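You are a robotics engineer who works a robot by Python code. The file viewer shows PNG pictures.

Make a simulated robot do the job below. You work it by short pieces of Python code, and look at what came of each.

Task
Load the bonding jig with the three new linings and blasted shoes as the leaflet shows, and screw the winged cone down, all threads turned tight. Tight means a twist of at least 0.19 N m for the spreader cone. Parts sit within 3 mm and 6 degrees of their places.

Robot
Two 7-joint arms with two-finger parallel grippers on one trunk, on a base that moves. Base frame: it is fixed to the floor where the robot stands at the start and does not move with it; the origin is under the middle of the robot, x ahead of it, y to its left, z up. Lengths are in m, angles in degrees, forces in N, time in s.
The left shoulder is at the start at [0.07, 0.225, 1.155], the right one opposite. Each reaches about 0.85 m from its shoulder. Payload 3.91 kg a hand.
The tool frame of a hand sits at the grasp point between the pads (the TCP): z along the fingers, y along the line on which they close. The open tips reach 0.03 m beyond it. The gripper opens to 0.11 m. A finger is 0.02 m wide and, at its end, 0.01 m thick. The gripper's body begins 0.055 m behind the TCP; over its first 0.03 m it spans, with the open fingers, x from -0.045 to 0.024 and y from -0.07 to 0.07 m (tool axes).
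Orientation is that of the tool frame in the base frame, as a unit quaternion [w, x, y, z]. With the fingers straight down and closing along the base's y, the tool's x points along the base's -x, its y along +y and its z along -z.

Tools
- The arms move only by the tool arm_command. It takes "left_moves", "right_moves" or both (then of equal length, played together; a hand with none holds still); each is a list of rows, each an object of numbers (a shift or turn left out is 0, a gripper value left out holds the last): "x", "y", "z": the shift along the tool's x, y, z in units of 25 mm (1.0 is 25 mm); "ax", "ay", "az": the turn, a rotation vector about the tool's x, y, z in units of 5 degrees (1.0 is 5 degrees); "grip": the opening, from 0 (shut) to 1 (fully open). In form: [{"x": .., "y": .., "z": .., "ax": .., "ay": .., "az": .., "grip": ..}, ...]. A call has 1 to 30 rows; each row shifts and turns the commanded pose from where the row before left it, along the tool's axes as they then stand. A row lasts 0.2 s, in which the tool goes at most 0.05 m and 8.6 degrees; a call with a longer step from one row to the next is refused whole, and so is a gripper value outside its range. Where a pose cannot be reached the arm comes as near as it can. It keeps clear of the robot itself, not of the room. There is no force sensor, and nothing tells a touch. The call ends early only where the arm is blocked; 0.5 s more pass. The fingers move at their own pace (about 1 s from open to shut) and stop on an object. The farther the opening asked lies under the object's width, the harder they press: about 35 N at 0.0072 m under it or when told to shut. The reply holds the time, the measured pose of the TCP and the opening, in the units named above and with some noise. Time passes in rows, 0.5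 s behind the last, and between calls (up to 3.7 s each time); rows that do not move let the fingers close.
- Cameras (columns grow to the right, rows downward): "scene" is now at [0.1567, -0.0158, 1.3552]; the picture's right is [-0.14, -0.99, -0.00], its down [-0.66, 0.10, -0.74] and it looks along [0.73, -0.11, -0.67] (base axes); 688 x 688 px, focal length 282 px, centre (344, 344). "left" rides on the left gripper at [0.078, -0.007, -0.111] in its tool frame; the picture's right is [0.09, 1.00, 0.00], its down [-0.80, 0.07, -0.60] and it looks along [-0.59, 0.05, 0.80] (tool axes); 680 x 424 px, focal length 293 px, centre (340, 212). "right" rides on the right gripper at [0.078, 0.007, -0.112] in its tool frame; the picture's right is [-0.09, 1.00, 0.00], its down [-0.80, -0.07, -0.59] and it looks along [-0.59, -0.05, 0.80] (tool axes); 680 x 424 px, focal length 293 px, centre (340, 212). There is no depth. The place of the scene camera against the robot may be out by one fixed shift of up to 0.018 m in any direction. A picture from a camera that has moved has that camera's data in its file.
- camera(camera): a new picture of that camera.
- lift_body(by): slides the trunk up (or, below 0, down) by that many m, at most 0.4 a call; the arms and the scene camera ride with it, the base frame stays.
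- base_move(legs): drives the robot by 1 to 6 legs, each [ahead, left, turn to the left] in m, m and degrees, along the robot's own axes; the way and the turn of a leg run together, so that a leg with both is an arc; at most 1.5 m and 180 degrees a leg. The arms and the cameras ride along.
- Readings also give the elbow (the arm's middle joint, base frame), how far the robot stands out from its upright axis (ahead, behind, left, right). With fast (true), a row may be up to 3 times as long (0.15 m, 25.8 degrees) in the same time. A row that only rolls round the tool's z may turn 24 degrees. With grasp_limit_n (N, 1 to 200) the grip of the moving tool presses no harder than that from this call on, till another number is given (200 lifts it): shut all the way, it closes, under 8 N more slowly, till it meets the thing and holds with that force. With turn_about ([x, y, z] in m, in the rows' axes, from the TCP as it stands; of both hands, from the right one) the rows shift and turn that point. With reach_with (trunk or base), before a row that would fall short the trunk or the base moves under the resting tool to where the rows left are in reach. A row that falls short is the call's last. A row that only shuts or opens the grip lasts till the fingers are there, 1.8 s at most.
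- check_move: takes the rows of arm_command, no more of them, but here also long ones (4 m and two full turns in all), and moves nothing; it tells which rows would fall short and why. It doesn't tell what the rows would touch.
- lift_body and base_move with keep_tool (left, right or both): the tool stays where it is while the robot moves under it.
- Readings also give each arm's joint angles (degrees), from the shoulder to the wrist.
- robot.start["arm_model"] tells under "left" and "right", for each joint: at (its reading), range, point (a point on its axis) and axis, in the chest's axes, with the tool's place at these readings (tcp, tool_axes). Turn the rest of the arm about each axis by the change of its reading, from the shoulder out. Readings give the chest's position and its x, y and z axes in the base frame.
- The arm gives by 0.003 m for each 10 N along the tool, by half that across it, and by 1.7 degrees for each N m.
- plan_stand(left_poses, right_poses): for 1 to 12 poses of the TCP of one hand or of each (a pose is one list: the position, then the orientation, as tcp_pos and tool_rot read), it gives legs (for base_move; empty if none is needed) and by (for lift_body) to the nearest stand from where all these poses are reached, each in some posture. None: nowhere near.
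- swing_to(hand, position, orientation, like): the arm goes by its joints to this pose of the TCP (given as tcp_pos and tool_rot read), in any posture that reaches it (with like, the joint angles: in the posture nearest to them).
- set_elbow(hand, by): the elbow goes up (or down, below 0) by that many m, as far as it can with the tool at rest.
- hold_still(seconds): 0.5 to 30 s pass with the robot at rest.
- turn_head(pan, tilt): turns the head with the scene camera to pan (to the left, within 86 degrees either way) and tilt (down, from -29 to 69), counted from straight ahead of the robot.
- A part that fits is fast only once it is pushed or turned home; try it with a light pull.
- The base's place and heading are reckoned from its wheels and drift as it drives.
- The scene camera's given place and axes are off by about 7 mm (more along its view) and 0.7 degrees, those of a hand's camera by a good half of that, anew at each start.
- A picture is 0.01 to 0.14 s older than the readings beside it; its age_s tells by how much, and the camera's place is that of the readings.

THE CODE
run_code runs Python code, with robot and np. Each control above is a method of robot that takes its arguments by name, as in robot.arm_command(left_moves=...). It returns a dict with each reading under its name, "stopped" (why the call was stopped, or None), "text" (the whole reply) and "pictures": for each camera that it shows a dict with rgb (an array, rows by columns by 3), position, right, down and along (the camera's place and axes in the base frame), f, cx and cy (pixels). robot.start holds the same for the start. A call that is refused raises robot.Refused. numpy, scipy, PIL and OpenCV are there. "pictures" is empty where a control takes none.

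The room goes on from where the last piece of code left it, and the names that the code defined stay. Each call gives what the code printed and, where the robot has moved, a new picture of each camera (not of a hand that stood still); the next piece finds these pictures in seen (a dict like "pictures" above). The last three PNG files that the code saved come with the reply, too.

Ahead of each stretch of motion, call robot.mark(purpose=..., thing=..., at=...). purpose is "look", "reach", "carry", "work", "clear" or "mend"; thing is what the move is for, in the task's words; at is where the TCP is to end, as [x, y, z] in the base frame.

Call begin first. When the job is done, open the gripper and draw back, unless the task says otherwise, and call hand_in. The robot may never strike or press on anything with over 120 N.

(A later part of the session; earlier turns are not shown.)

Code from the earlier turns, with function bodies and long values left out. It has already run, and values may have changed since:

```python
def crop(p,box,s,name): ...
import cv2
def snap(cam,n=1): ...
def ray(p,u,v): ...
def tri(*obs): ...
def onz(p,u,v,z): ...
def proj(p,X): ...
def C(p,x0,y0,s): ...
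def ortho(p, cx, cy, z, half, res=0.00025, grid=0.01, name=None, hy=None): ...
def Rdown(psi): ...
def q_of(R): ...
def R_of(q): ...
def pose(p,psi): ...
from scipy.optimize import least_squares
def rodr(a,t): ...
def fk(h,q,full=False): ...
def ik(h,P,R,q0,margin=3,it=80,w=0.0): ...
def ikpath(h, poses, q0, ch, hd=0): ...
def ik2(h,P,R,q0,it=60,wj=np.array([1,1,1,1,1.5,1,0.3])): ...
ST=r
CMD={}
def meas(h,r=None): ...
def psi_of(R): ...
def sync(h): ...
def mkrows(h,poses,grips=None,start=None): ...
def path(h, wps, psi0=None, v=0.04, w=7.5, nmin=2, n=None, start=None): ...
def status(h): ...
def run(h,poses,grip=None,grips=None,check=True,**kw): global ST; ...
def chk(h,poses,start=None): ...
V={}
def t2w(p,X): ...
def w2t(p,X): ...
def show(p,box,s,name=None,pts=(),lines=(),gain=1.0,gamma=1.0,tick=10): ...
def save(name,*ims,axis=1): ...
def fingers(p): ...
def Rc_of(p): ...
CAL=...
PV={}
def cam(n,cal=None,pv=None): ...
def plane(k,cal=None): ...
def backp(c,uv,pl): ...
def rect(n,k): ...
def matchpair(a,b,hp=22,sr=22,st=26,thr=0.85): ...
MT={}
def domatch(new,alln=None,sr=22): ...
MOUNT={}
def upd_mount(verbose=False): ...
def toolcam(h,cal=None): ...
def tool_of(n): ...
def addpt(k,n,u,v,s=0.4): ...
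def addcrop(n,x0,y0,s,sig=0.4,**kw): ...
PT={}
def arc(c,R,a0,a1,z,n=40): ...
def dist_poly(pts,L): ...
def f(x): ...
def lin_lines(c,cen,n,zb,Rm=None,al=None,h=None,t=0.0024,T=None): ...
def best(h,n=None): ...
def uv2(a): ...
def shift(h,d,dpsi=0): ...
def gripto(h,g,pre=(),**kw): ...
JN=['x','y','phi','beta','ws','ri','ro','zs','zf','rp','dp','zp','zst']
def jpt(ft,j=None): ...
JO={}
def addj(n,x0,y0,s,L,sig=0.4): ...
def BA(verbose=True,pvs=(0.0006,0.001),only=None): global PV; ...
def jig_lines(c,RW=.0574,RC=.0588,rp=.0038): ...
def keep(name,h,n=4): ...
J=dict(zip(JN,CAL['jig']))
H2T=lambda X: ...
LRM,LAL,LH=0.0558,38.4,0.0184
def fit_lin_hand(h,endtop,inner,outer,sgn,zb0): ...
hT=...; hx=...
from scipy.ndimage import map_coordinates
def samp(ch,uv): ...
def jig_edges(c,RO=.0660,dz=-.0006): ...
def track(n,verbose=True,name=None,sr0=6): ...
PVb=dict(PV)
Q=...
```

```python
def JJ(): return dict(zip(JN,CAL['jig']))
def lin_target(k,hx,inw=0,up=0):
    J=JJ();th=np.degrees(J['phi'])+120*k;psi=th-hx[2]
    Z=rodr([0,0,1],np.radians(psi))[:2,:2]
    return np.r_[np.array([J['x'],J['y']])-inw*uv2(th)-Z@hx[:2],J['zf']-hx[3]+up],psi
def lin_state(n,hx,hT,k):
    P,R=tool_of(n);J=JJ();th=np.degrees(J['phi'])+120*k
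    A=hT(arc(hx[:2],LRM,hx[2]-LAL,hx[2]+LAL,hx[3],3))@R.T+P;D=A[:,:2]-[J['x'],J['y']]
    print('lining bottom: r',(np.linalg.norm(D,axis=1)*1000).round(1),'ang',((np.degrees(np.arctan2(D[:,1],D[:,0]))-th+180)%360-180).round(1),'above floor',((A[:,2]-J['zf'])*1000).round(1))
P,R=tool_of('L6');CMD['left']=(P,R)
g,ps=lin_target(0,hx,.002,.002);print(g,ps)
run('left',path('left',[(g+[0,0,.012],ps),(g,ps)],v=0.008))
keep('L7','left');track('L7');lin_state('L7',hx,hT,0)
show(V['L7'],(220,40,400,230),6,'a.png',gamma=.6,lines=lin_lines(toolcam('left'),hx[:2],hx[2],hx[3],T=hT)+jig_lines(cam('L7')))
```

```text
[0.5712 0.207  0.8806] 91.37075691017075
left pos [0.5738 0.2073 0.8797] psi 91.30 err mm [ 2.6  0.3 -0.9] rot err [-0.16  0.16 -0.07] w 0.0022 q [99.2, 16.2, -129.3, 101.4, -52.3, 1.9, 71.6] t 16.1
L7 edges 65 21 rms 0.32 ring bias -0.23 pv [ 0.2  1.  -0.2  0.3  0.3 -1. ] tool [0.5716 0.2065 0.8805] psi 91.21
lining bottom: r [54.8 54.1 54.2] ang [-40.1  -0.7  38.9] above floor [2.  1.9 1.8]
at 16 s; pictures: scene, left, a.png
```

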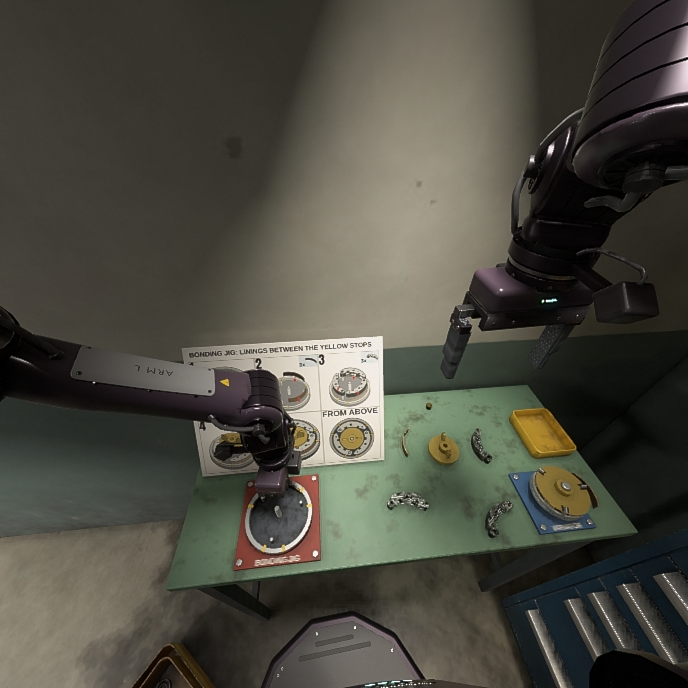

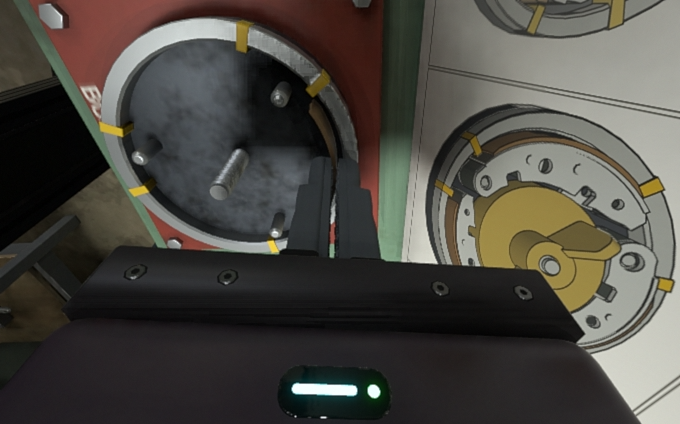

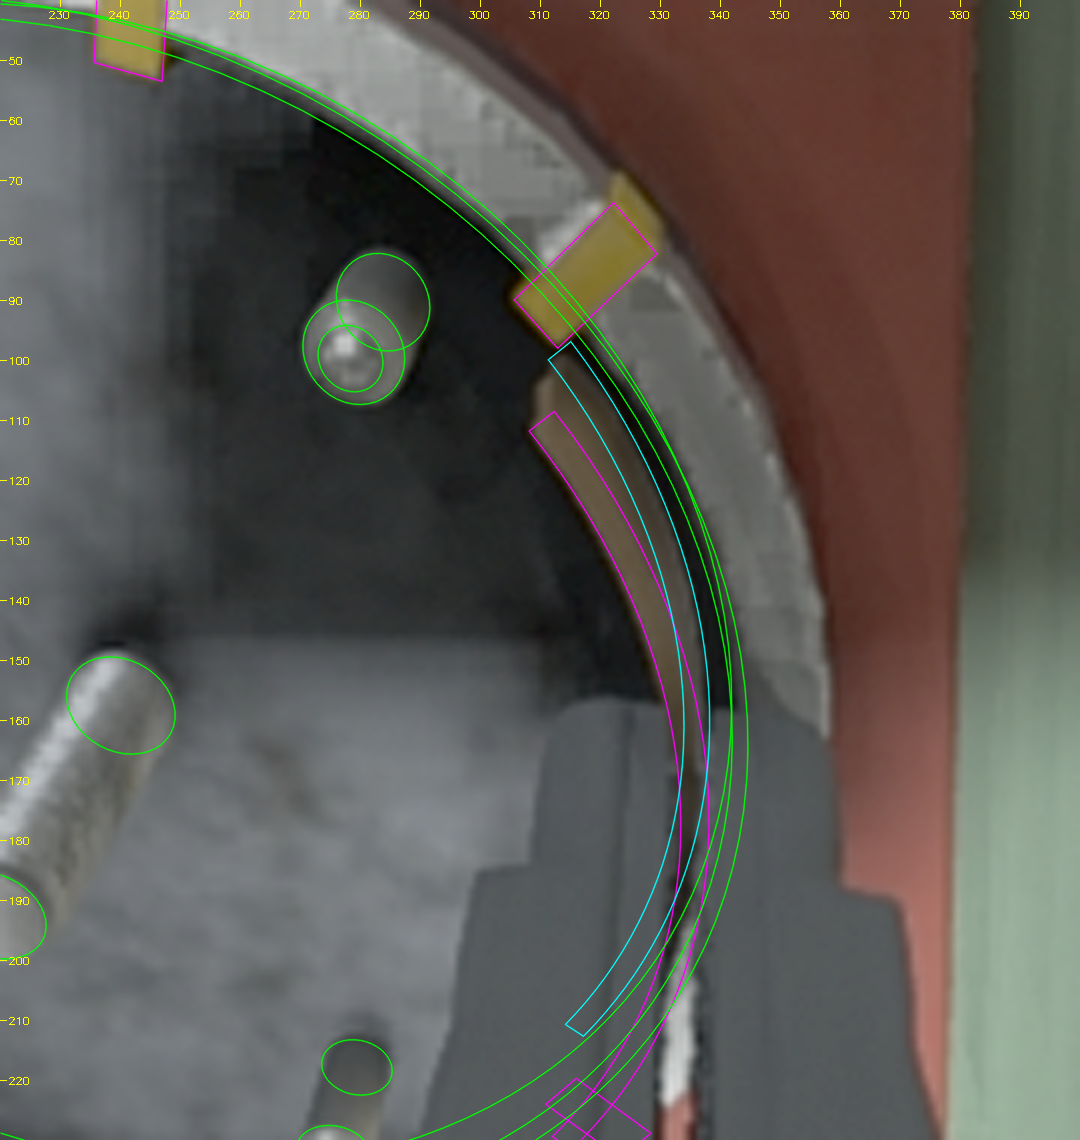

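```python
CMD['left']=tool_of('L7')
g,ps=lin_target(0,hx,-.0002,0.0);print(g,ps)
run('left',path('left',[(g,ps)],n=2))
keep('L8','left');track('L8');lin_state('L8',hx,hT,0)
save('a.png',show(V['L8'],(280,60,370,200),7,gamma=.55,lines=lin_lines(toolcam('left'),hx[:2],hx[2],hx[3],T=hT)+jig_lines(cam('L8'))),show(V['L8'],(280,60,370,200),7,gamma=.55))
```

```text
[0.5734 0.2072 0.8786] 91.37075691017075
left pos [0.5717 0.2058 0.8792] psi 91.13 err mm [-1.7 -1.4  0.6] rot err [ 0.4   0.25 -0.24] w 0.0022 q [99.2, 15.5, -129.3, 100.8, -52.7, 2.2, 71.6] t 16.9
L8 edges 61 19 rms 0.28 ring bias -0.23 pv [ 0.5 -0.3  0.1  0.4 -0.1 -0.5] tool [0.5727 0.2066 0.8799] psi 91.10
lining bottom: r [55.2 55.  55.2] ang [-39.2  -0.3  38.6] above floor [1.1 1.3 1.6]
at 17 s; pictures: scene, a.png
```

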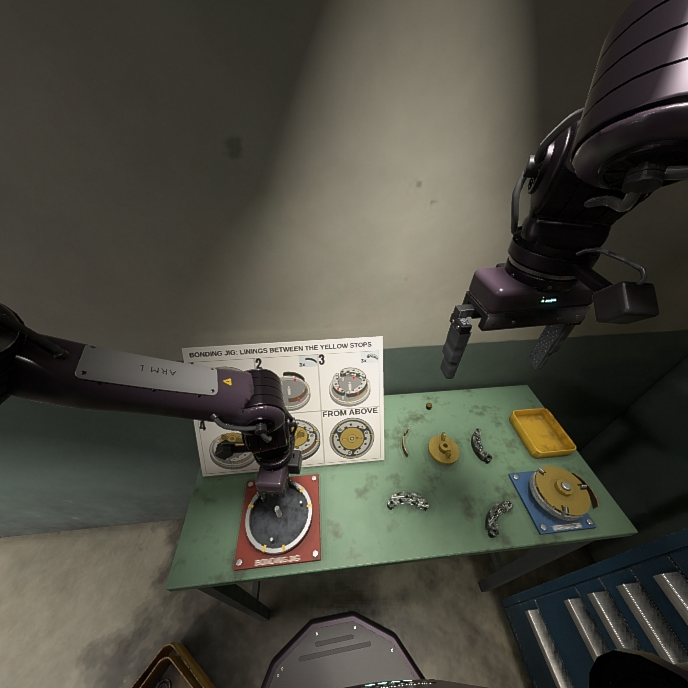

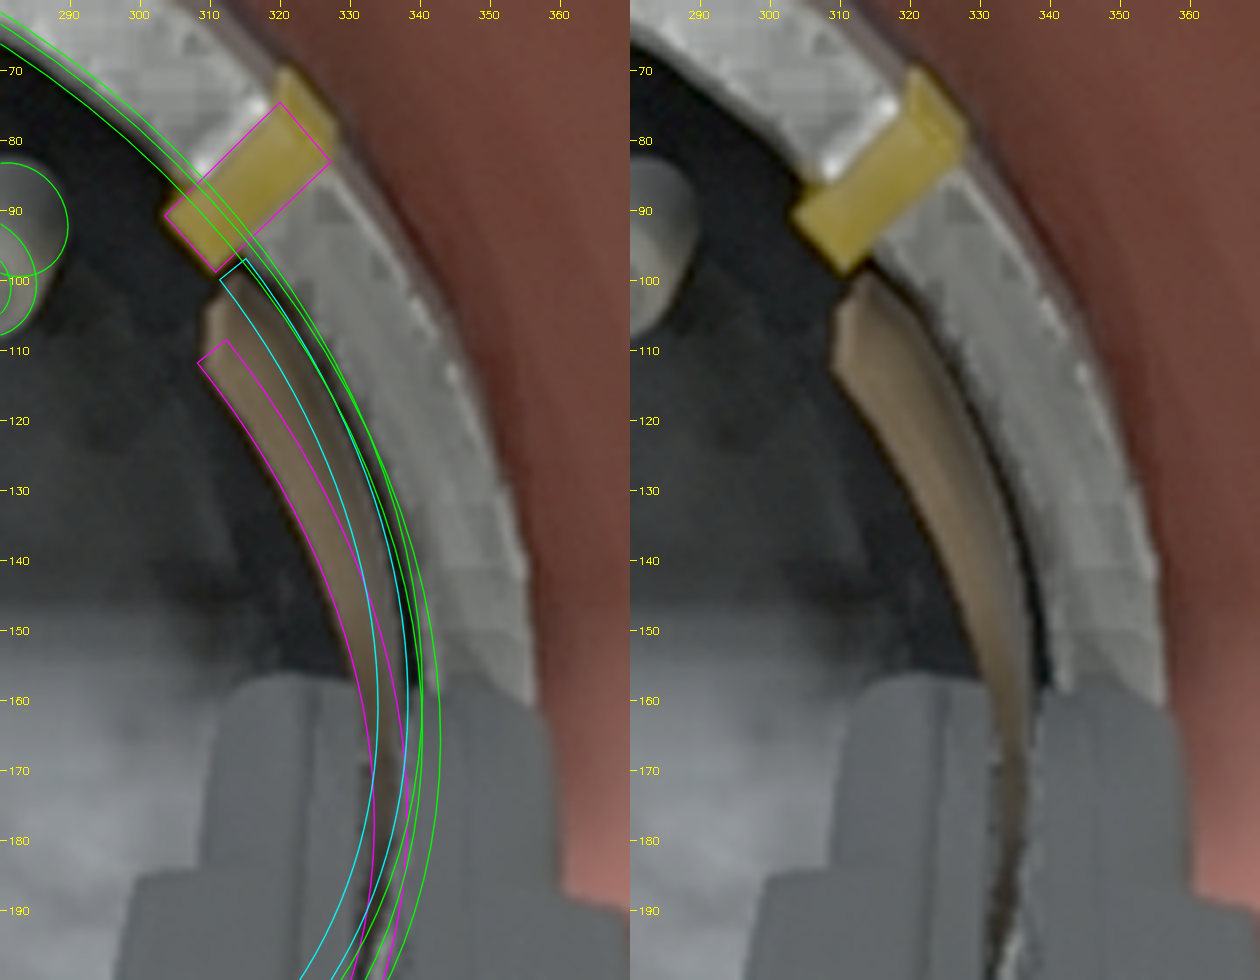

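```python
P,R=tool_of('L8')
run('left',[shift('left',[0.0008,0.0002,-0.0013]) ])
keep('L9','left');track('L9');lin_state('L9',hx,hT,0)
save('a.png',show(V['L9'],(280,60,370,200),7,gamma=.55,lines=lin_lines(toolcam('left'),hx[:2],hx[2],hx[3],T=hT)+jig_lines(cam('L9'))),show(V['L9'],(280,60,370,200),7,gamma=.55))
```

```text
left pos [0.5736 0.2068 0.8789] psi 91.13 err mm [-0.6 -0.6  1.6] rot err [ 0.24  0.25 -0.24] w 0.0022 q [99.0, 15.6, -129.4, 100.5, -52.6, 2.2, 71.4] t 17.4
L9 edges 60 18 rms 0.26 ring bias -0.26 pv [ 0.7  0.7 -0.   0.3 -0.1  0.2] tool [0.5735 0.2075 0.8785] psi 91.08
lining bottom: r [55.4 55.9 56.4] ang [-37.9   0.6  38.7] above floor [-0.3 -0.1  0.2]
at 17 s; pictures: scene, a.png
```

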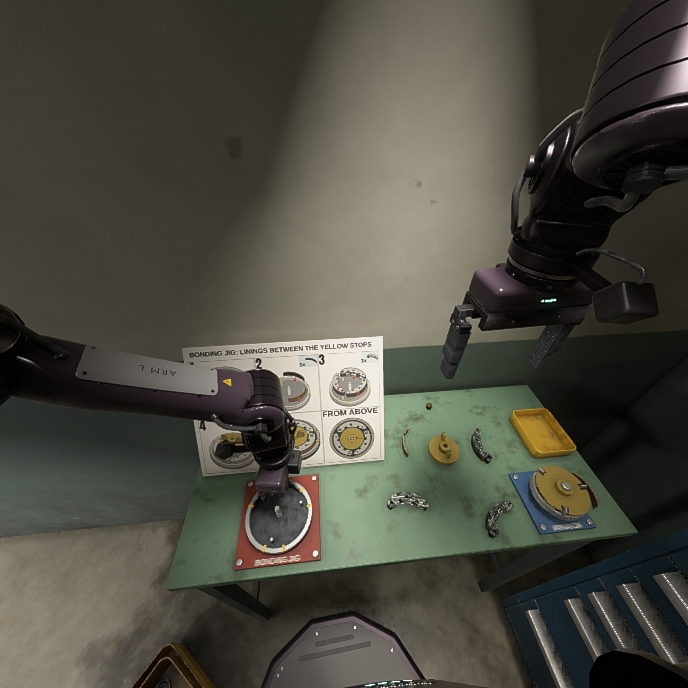

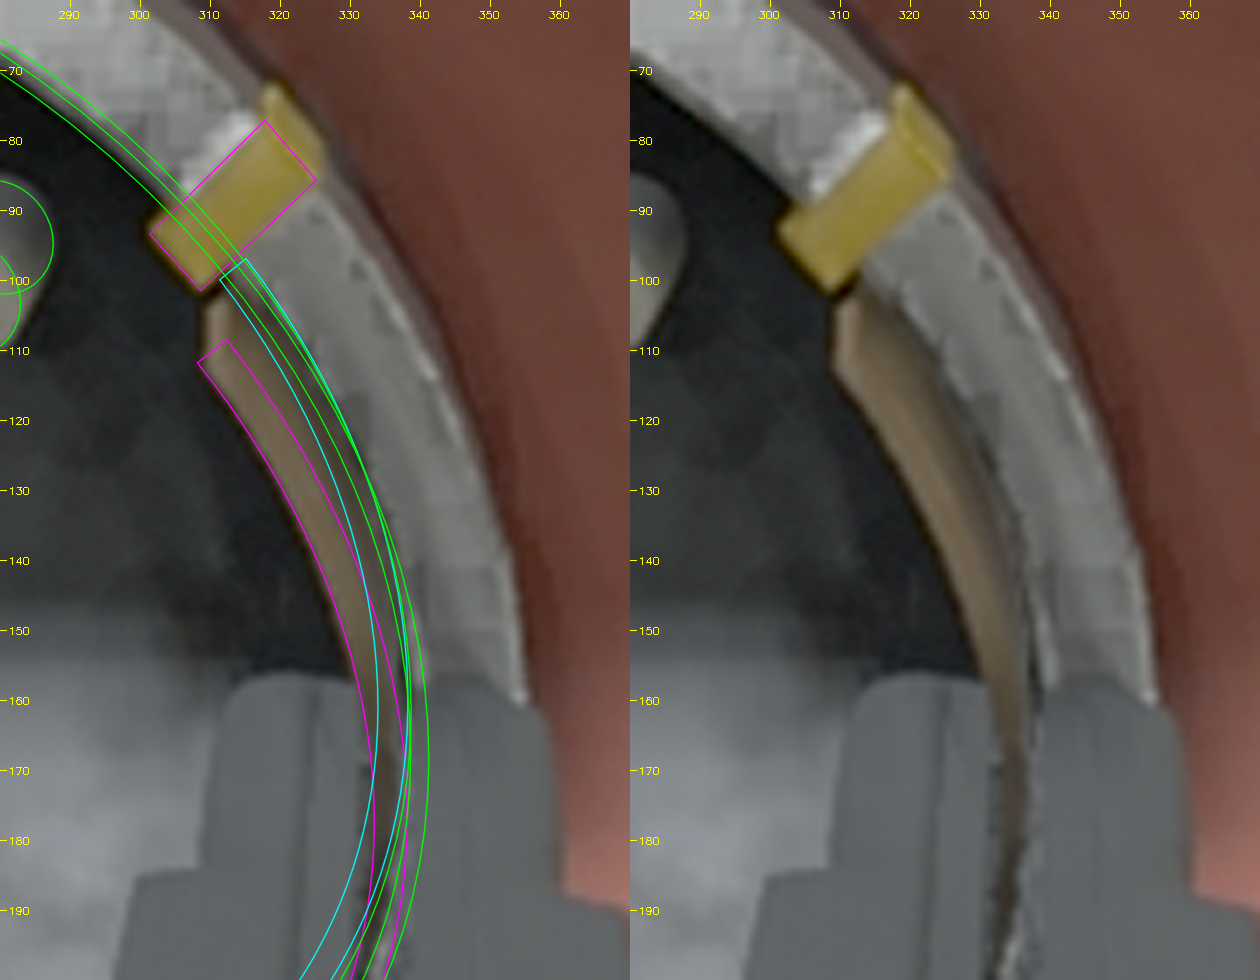

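```python
P=CMD['left'][0];ps=psi_of(CMD['left'][1])
pp=path('left',[(P+[0,0,.035],ps),([.55,.28,.965],115),([.50,.46,.975],167)],psi0=ps)
chk('left',pp)
robot.mark(purpose='clear',thing='first new lining',at=[0.50,0.46,0.975])
run('left',[CMD['left']]+pp,grips=[0.13]+[None]*len(pp))
keep('L10','left');track('L10')
show(V['L10'],(0,70,220,260),6,'a.png',gamma=.7,lines=lin_lines(cam('L10'),CAL['jig'][:2],np.degrees(CAL['jig'][2]),JJ()['zf']))
```

```text
14 rows: every row is in reach
left pos [0.4994 0.4607 0.9754] psi 166.79 err mm [-0.6  0.7  0.4] rot err [ 0.37  0.19 -0.21] w 0.014 q [114.3, 69.4, -127.6, 114.6, -73.4, 1.2, 107.0] t 21.9
L10 edges 63 13 rms 0.30 ring bias -0.01 pv [-0.5 -0.7  0.1  0.3  0.4 -1. ] tool [0.4985 0.4609 0.9758] psi 166.75
at 22 s; pictures: scene, left, a.png
```

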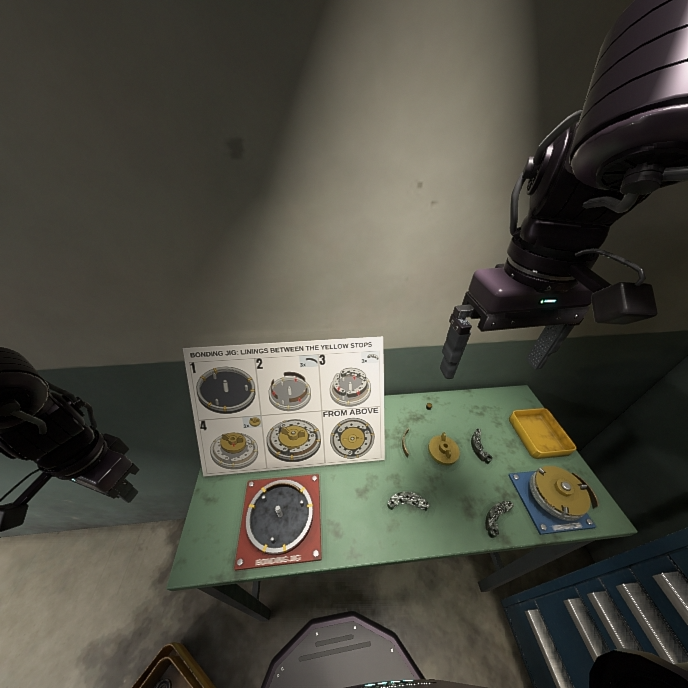

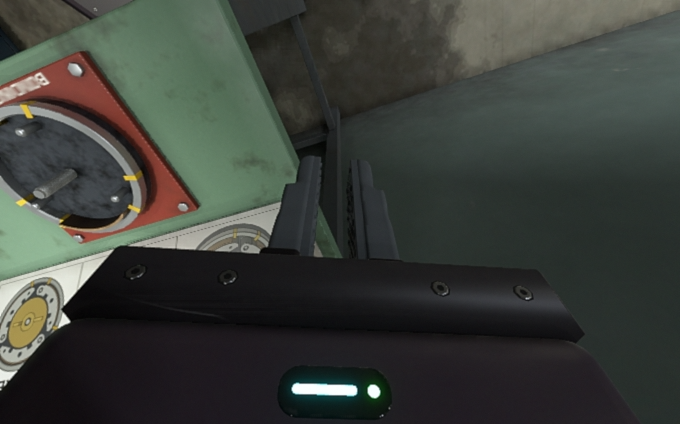

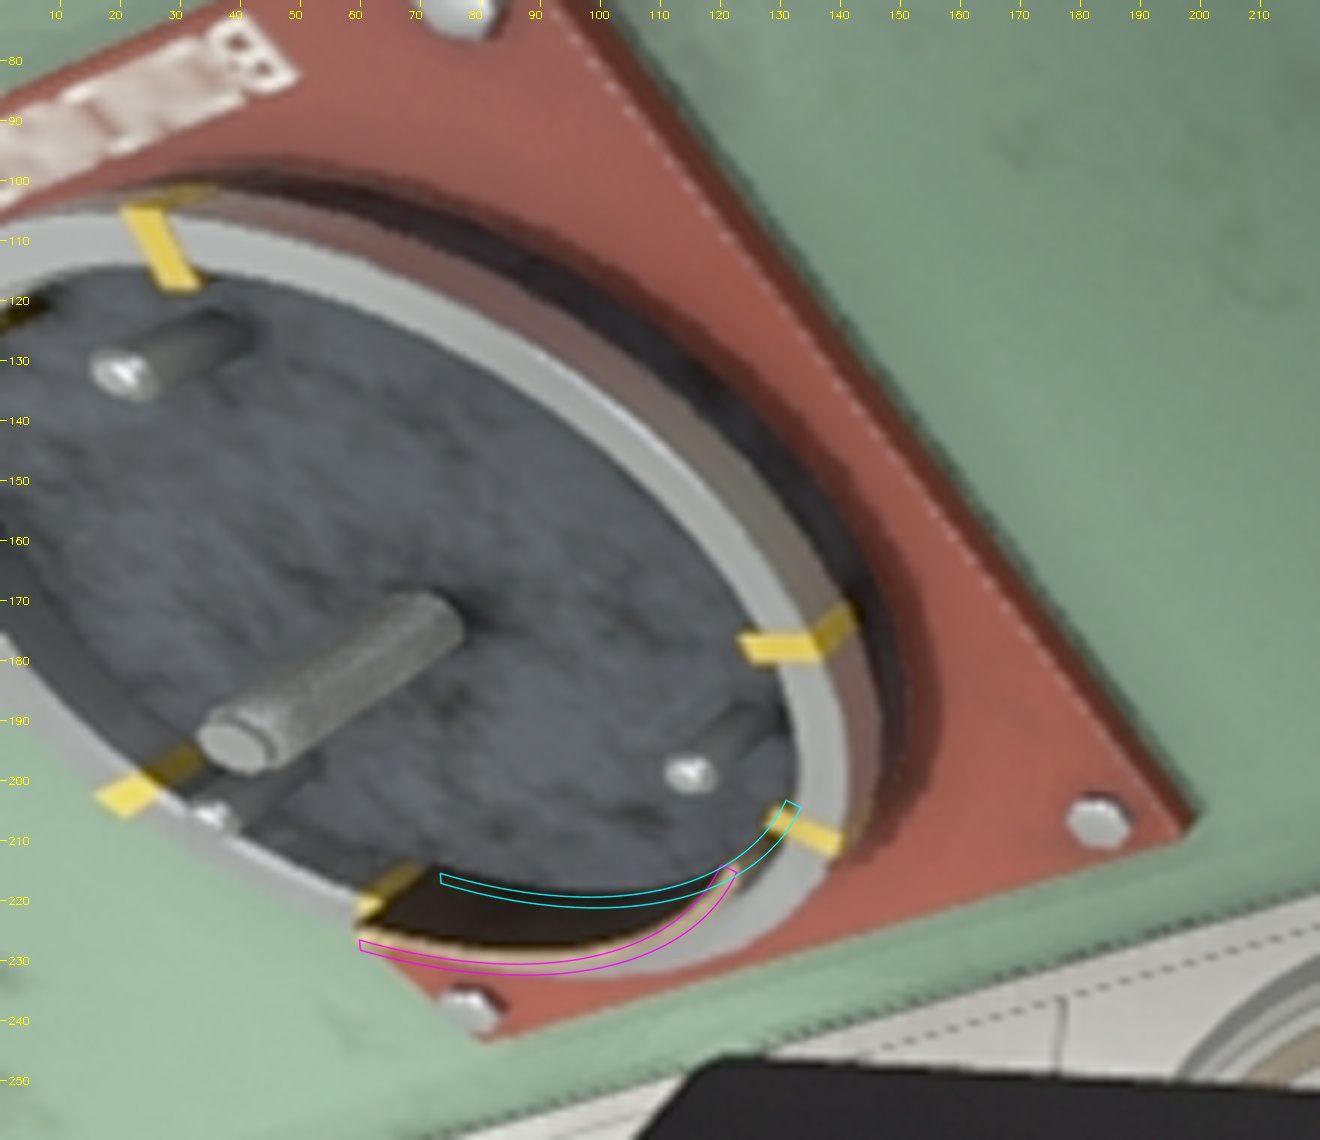

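```python
keep('S2','scene')
def both(cx,cy,z,half,names,res=0.0003,hy=None): return [ortho(cam(n),cx,cy,z,half,res=res,grid=0.02,hy=hy) for n in names]
save('a.png',*both(.61,-.42,.837,.08,['R1','S1','S0']))
save('b.png',*both(.70,-.06,.837,.06,['R1','S1','L1'],res=0.00025))
```

```text
at 22 s; pictures: a.png, b.png
```

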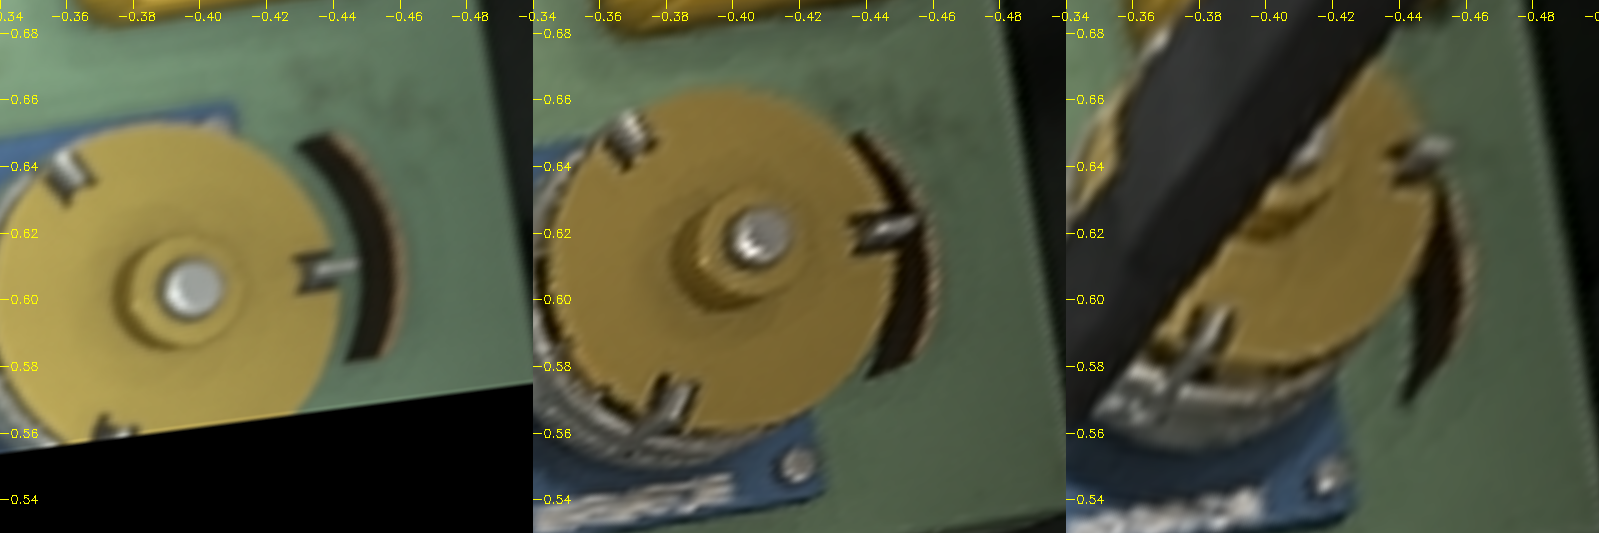

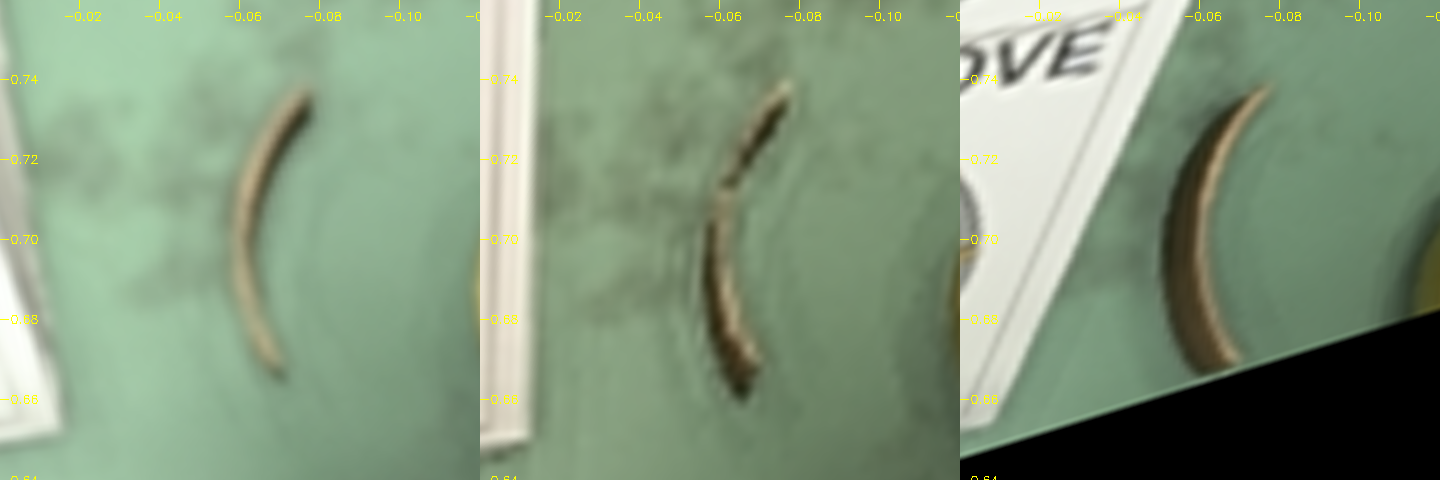

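```python
def chest():
    return np.array(ST['chest position']),np.array(ST['chest axes']).T
print(ST['chest axes'],ST['chest position'])
CH=np.array(ST['chest position']);RB=rodr([0,0,1],np.radians(ST['robot x, y, heading'][2]))
qR=np.array(ST['right_joint angles']);print(qR,RB@fk('right',qR)[0]+CH,ST['right_tcp_pos'])
tgt=np.array([.612,-.45,.985])
for seed in ([90,85,-115,95,-65,0,-90],[70,95,-90,97,-70,0,-90]):
    q,e,mg=ik2('right',RB.T@(tgt-CH),RB.T@Rdown(13),seed);print(q.round(0),e,mg.round(0))
q1,e=ik('right',RB.T@(tgt-CH),RB.T@Rdown(13),[90,88,-110,97,-72,0,-90]);print(q1.round(0),e)
for t in np.linspace(0,1,9):
    p,r,pts,_=fk('right',qR+(q1-qR)*t,True);print((RB@p+CH).round(3),(RB@r[:,2]).round(2),'elbow',(RB@pts[3]+CH).round(2))
for z in (.93,.86):
    q1b,e=ik('right',RB.T@(np.array([.619,-.459,z])-CH),RB.T@Rdown(13),q1);print(q1b.round(0),e)
```

```text
[[0.9767, 0.2145, -0.003], [-0.2145, 0.9767, -0.0007], [0.0028, 0.0013, 1.0]] [0.1799, 0.0469, 1.2858]
[ -8.3 139.   36.9 122.  -74.7  51.1 150. ] [ 0.5887 -0.1072  1.249 ] [0.591, -0.1059, 1.2461]
[ 34. 103. -52.  95. -71.   9. -93.] 3.1379834760807837e-16 [100.  44.  95.  49.  13. 106.  79.]
[ 19. 107. -43.  96. -65.  13. -90.] 5.134709357870192e-16 [ 85.  40. 104.  48.  19. 102.  82.]
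[ 78.  99. -87.  93. -81.   2. -97.] 0.00012105739442180754
[ 0.589 -0.107  1.249] [ 0.01  0.   -1.  ] elbow [ 0.38 -0.33  1.52]
[ 0.625 -0.18   1.262] [ 0.12  0.04 -0.99] elbow [ 0.35 -0.36  1.5 ]
[ 0.644 -0.256  1.259] [ 0.21  0.07 -0.98] elbow [ 0.32 -0.39  1.48]
[ 0.648 -0.325  1.238] [ 0.25  0.07 -0.96] elbow [ 0.3  -0.41  1.45]
[ 0.643 -0.381  1.198] [ 0.26  0.08 -0.96] elbow [ 0.29 -0.43  1.41]
[ 0.635 -0.418  1.145] [ 0.23  0.08 -0.97] elbow [ 0.29 -0.44  1.38]
[ 0.626 -0.438  1.087] [ 0.17  0.08 -0.98] elbow [ 0.29 -0.45  1.34]
[ 0.618 -0.446  1.032] [ 0.09  0.06 -0.99] elbow [ 0.31 -0.46  1.31]
[ 0.612 -0.45   0.985] [ 0.  0. -1.] elbow [ 0.33 -0.46  1.29]
[ 74.  95. -93.  87. -71.   2. -98.] 6.285127285261032e-05
[  69.   90. -102.   82.  -58.    4.  -97.] 3.822671251961279e-05
at 22 s; pictures: none, as the robot has not moved
```

```python
robot.mark(purpose='reach',thing='second new lining',at=[0.619,-0.459,0.86])
tg=np.array([.615,-.455,.96])
ST=robot.swing_to(hand='right',position=[float(a) for a in tg],orientation=q_of(Rdown(13)),like=[78,95,-95,90,-75,2,-97])
CMD['right']=(tg,Rdown(13));print(ST['stopped']);status('right')
keep('R2','right')
show(V['R2'],(180,20,460,240),5,'a.png',gamma=.8)
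```

```text
None
right pos [ 0.6154 -0.4551  0.9602] psi 12.86 err mm [ 0.4 -0.1  0.2] rot err [ 0.21  0.14 -0.14] w 0.11 q [69.8, 98.6, -84.0, 91.4, -75.8, 2.8, -97.2] t 27.8
at 28 s; pictures: scene, right, a.png
```

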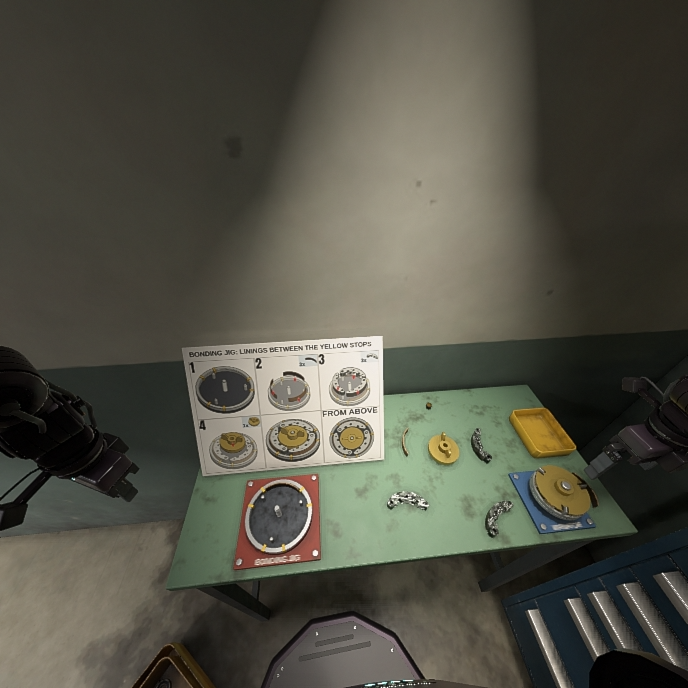

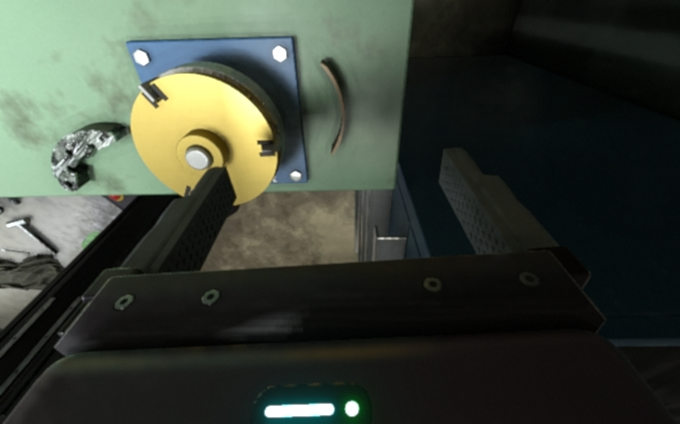

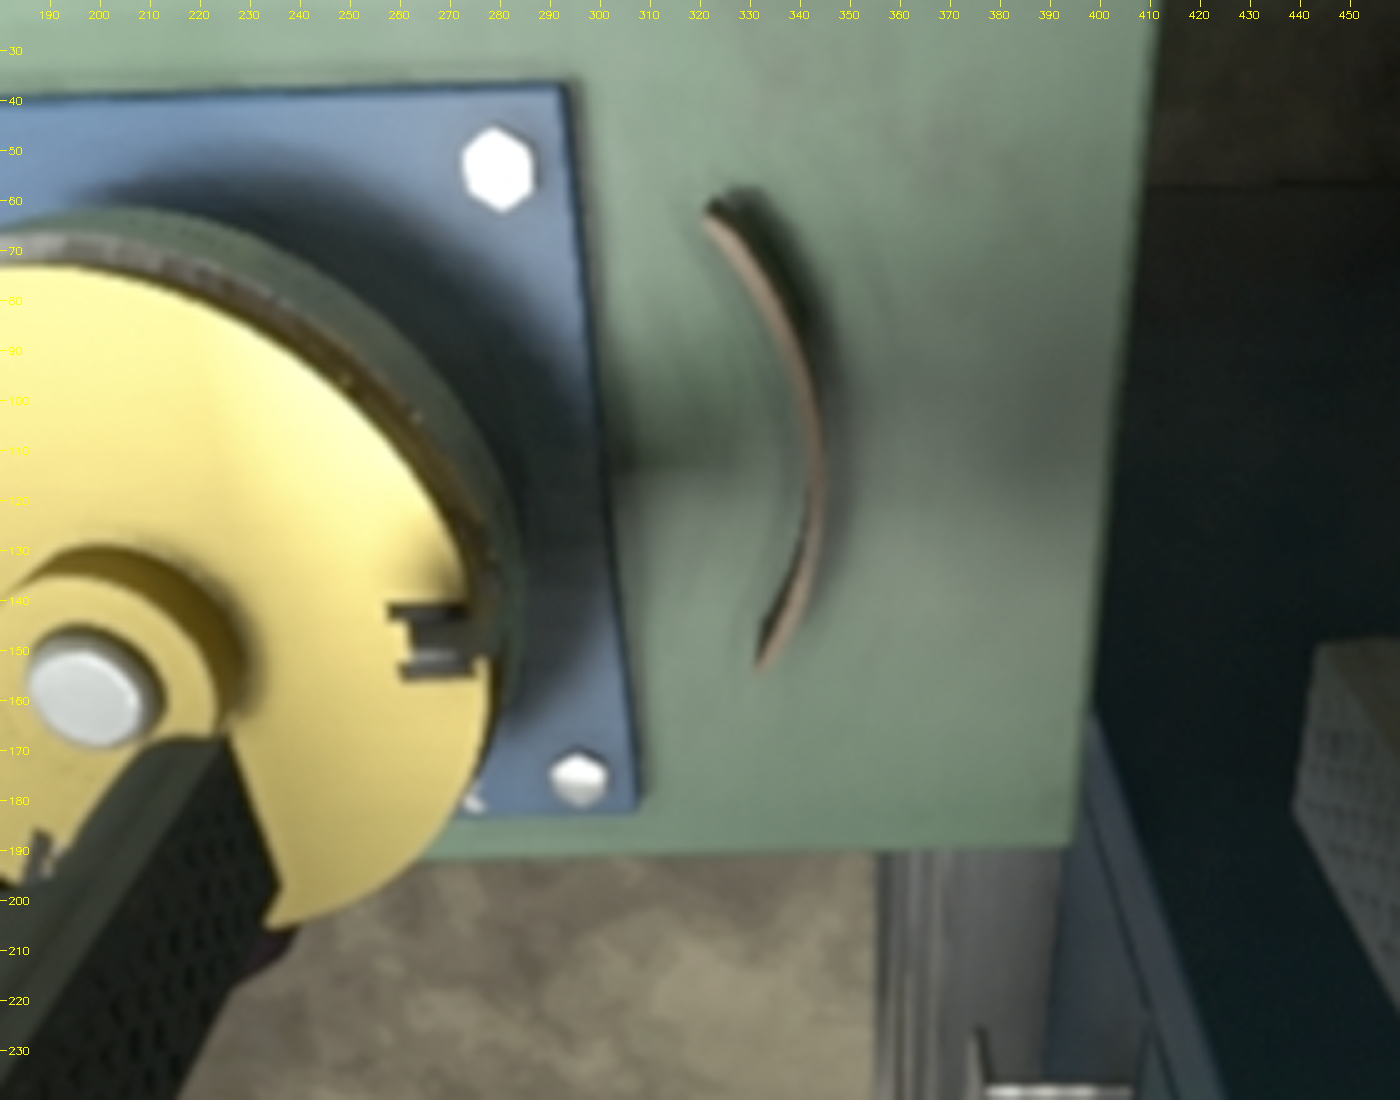

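```python
def oadd(k,n,cx,cy,z,half,res,px,py,sig=.5,hy=None):
    X=np.array([cx+half-py*res,cy+(hy or half)-px*res,z]);u=proj(cam(n),X);addpt(k,n,u[0],u[1],sig)
oadd('vtop','R1',.61,-.42,.837,.08,.0003,194,288);oadd('vtop','S1',.61,-.42,.837,.08,.0003,761-533,236)
oadd('vb4','S1',.61,-.42,.837,.08,.0003,798-533,465);oadd('vb4','S0',.61,-.42,.837,.08,.0003,1328-1066,478)
addcrop('R2',180,20,5,vb3=(498,169),vb4=(579,779),vtop=(86,696));addpt('vb1','R2',141.7,57.5,.6)
addcrop('R0',200,130,4,vb1=(444,422),vb2=(368,237),vtop=(266,459));addcrop('L0',0,20,4,vb1=(277,458),vb2=(99,184))
upd_mount();domatch(['R2','L10'],sr=8);print({k:len(v) for k,v in MT.items() if 'R2' in k or 'L10' in k})
addcrop('L10',0,70,6,bfl=(1099,825));addj('L10',0,70,6,[('stud',1,236,742),('pin',0,1,688,775),('pin',1,1,120,375)])
BA(2);print({k:PT[k] for k in PT if k[0]=='v'})
def fit_lin(ends,cl,x0,zb=None,free_z=False):
    zb=zb or CAL['zt'][0];cs={n:cam(n) for n in set([e[0] for e in ends]+list(cl))}
    def f(x):
        r=[]
        for v,s,u,w in ends:r+=list(proj(cs[v],arc(x[:2],LRM,x[2]+s*LAL,0,zb+LH+x[3],1)[0])-[u,w])
        for v,p in cl.items():r+=list(dist_poly(np.array(p),proj(cs[v],arc(x[:2],LRM,x[2]-50,x[2]+50,zb+LH+x[3]))))
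        return np.r_[r,x[3]/(.003 if free_z else .0003)]
    s=least_squares(f,list(x0)+[0],x_scale=[.001,.001,1,.001]);print(s.x,s.fun.round(1));return s.x
LIN3=fit_lin([('R2',1,321.6,63.2),('R2',-1,332,154)],dict(R2=[(334.5,80),(341.3,100),(343.7,115),(342.5,130),(338.7,142)]),[.606,-.405,-77])
g3=np.r_[LIN3[:2]+(LRM-.0005)*uv2(LIN3[2]),CAL['zt'][0]+.041];print(g3)
print('variator edge',onz(cam('R2'),278.5,158,.858),onz(cam('R2'),284.5,140,.845),onz(cam('R2'),301,110,.826))
```

```text
{('R2', 'S0', 'T'): 4, ('R2', 'L0', 'T'): 6, ('R2', 'R0', 'T'): 4, ('R2', 'S1', 'T'): 6, ('R2', 'R1', 'T'): 6, ('R2', 'S2', 'T'): 6, ('L10', 'L2', 'T'): 5, ('L10', 'S0', 'T'): 14, ('L10', 'L0', 'T'): 15, ('L10', 'S1', 'T'): 15, ('L10', 'R1', 'T'): 6, ('L10', 'S2', 'T'): 14}
left [ 2.8 -0.1  2.2  1.2 -0.7  4.3] +- [0.2 0.3 0.6 1.  0.8 0.8]
right [ 1.7 -1.9  6.  -3.1  3.8 -2.1] +- [0.2 0.3 0.6 1.3 1.1 0.9]
scene [-1.   7.7  1.7 10.7  7.8 -1.2] +- [0.7 0.8 0.8 1.1 1.1 0.9]
drift [-3.   0.3  4.5] +- [0.5 0.5 0.8]
zt [819.2] +- [0.6]
leaf [623.  165.5 522.6] +- [0.6 1.4 1.8]
fing [ 0.9  9.6 30. ] +- [0.2 0.1 0.3]
jig [518.3 205.1  76.7 747.1   4.8  55.9  66.4 847.5 838.5  46.2 926.8 854.4 874.7] +- [0.3 0.3 1.2 0.7 0.1 0.1 0.1 0.6 0.7 0.1 2.1 0.6 0.7]
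rms 0.2621457638096704 fing [-0.5 -0.4  0.   0.2  0.5 -1.4 -0.7  0.6  0.4  0.   0.9 -0.2 -0.8  0.6 -0.2  0.8  0.3 -0.4  0.5 -0.9 -1.3  1.1]
bad {('jig', 'L5', 'J'): 1.5}
L2 [-0.   0.3 -0.5  0.1  0.1 -0.1]
L3 [-0.3 -0.  -0.7 -0.2 -0.3  0.8]
S0 [-0.   0.1 -0.  -0.  -0.1  0.2]
L0 [ 0.  -0.1  0.7  0.2 -0.4  0.1]
R0 [-0.6  0.3 -0.3 -0.1  0.5  0.4]
S1 [ 0.1 -0.  -0.1 -0.  -0.  -0.1]
L1 [-0.6 -0.2 -0.3  0.4  1.2 -0.9]
R1 [ 0.7  0.6  0.5  0.5 -0.5 -0. ]
L4 [-0.  -0.5 -0.1 -0.2 -0.1  1.6]
L5 [ 0.7 -0.6  0.1 -0.6  0.2  0.2]
L6 [ 0.6 -0.4  1.3  0.1 -0.1 -0.7]
L10 [-0.1 -0.7  0.2 -0.2 -0.1 -0.7]
S2 [-0.  -0.   0.  -0.   0.  -0.1]
R2 [ 0.9 -0.1 -0.5 -0.1 -0.3 -0.2]
{'vtop': array([ 0.5933, -0.367 ,  0.8931]), 'vb4': array([ 0.5525, -0.4251,  0.8291]), 'vb1': array([ 0.6346, -0.3097,  0.8298]), 'vb2': array([ 0.5356, -0.3259,  0.8303])}
[  0.6072  -0.4049 -76.7631   0.    ] [ 0.5  0.1  0.4 -0.5  0.6 -0.2  0.3  0.3  0.   0.1]
[ 0.6199 -0.4587  0.8602]
variator edge [ 0.5834 -0.4136  0.858 ] [ 0.5932 -0.416   0.845 ] [ 0.6124 -0.4258  0.826 ]
at 28 s; pictures: none, as the robot has not moved
```

```python
P,R=tool_of('R2');print(P);CMD['right']=(P,R);ps=LIN3[2]+90
a=path('right',[(np.r_[g3[:2],.925],ps)],n=6);b=path('right',[(g3,ps)],n=4,start=a[-1])
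run('right',a+b,grip=0.17)
keep('R3','right');print(tool_of('R3')[0])
show(V['R3'],(270,80,410,250),6,'a.png',gamma=.7,lines=lin_lines(cam('R3'),LIN3[:2],LIN3[2],CAL['zt'][0]))
```

```text
[ 0.6153 -0.4551  0.9601]
right pos [ 0.6183 -0.4577  0.8602] psi 13.33 err mm [-1.6  1.   0. ] rot err [-0.11 -0.01  0.09] w 0.0188 q [60.3, 90.7, -92.1, 83.4, -58.1, 3.7, -97.2] t 30.2
[ 0.6186 -0.4586  0.8606]
at 30 s; pictures: scene, right, a.png
```

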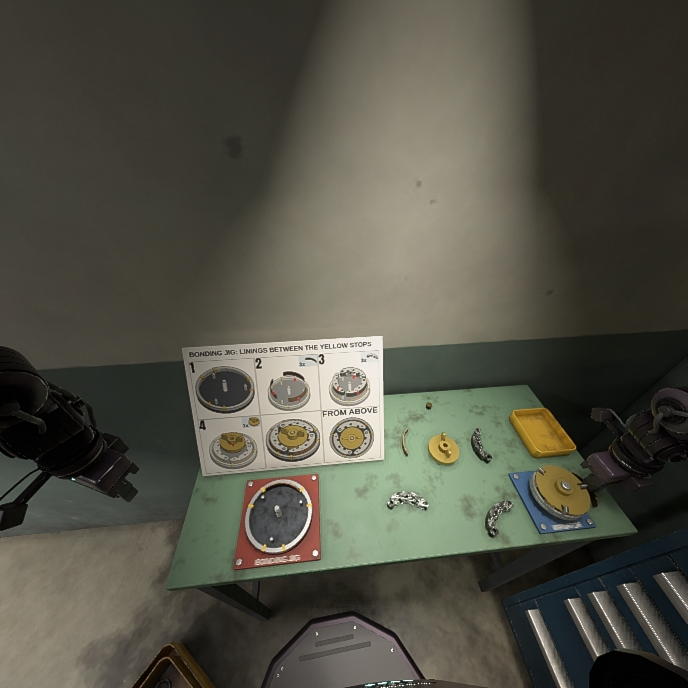

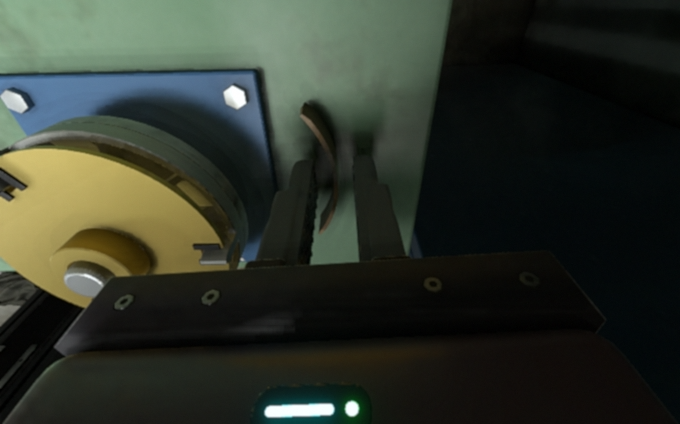

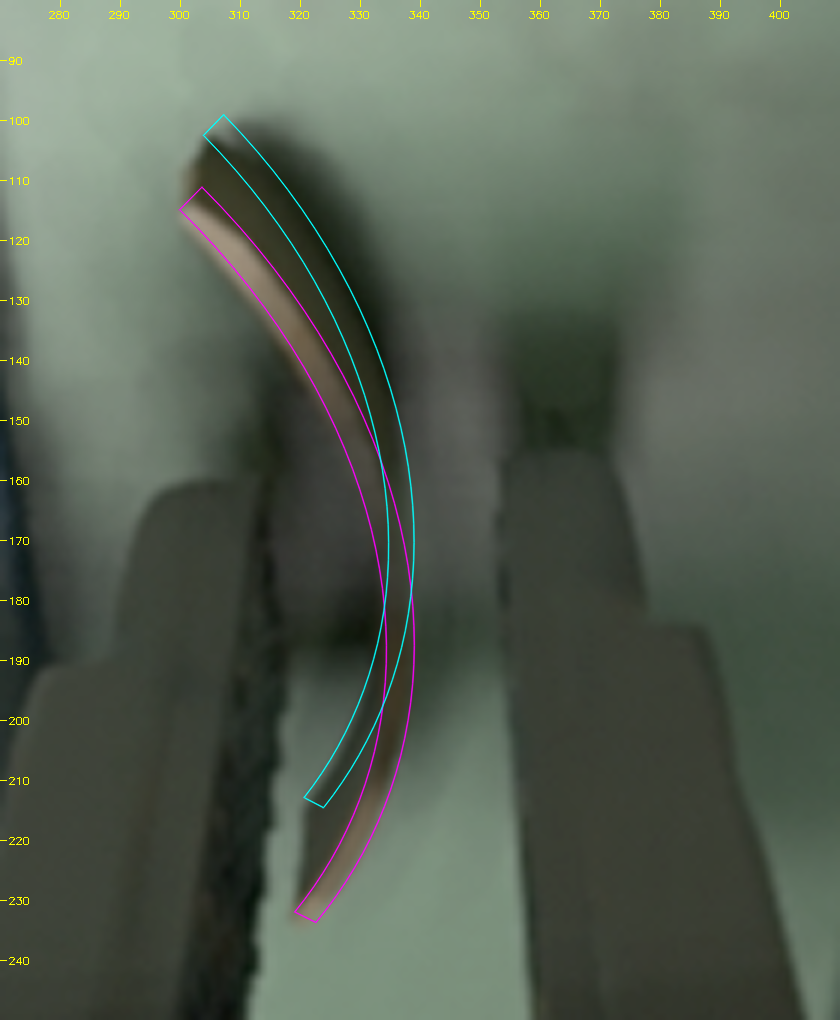

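```python
gripto('right',0.0,grasp_limit_n=20)
keep('R4','right');print(tool_of('R4')[0])
save('a.png',show(V['R3'],(285,90,375,200),7,gamma=.5,tick=5),show(V['R4'],(285,90,375,200),7,gamma=.5,tick=5))
P=CMD['right'][0]
hx0=np.array([0,.0551,-90,-.041,0]);g,ps=lin_target(2,hx0,.002,.022);ps-=360;print(g,ps)
pp=path('right',[(P+[0,0,.07],12),([.585,-.33,.965],4),([.515,.07,.95],-20),(g,ps)],v=0.045)
chk('right',pp)
```

```text
right pos [ 0.6196 -0.459   0.8611] psi 13.33 err mm [-0.3 -0.3  0.9] rot err [-0.37  0.19  0.09] w 0.0017 q [60.3, 90.4, -92.0, 83.1, -58.6, 3.4, -97.2] t 31.6
[ 0.6177 -0.459   0.861 ]
[0.4954 0.1572 0.9015] -25.60587344121791
20 rows: every row is in reach
at 32 s; pictures: scene, right, a.png
```

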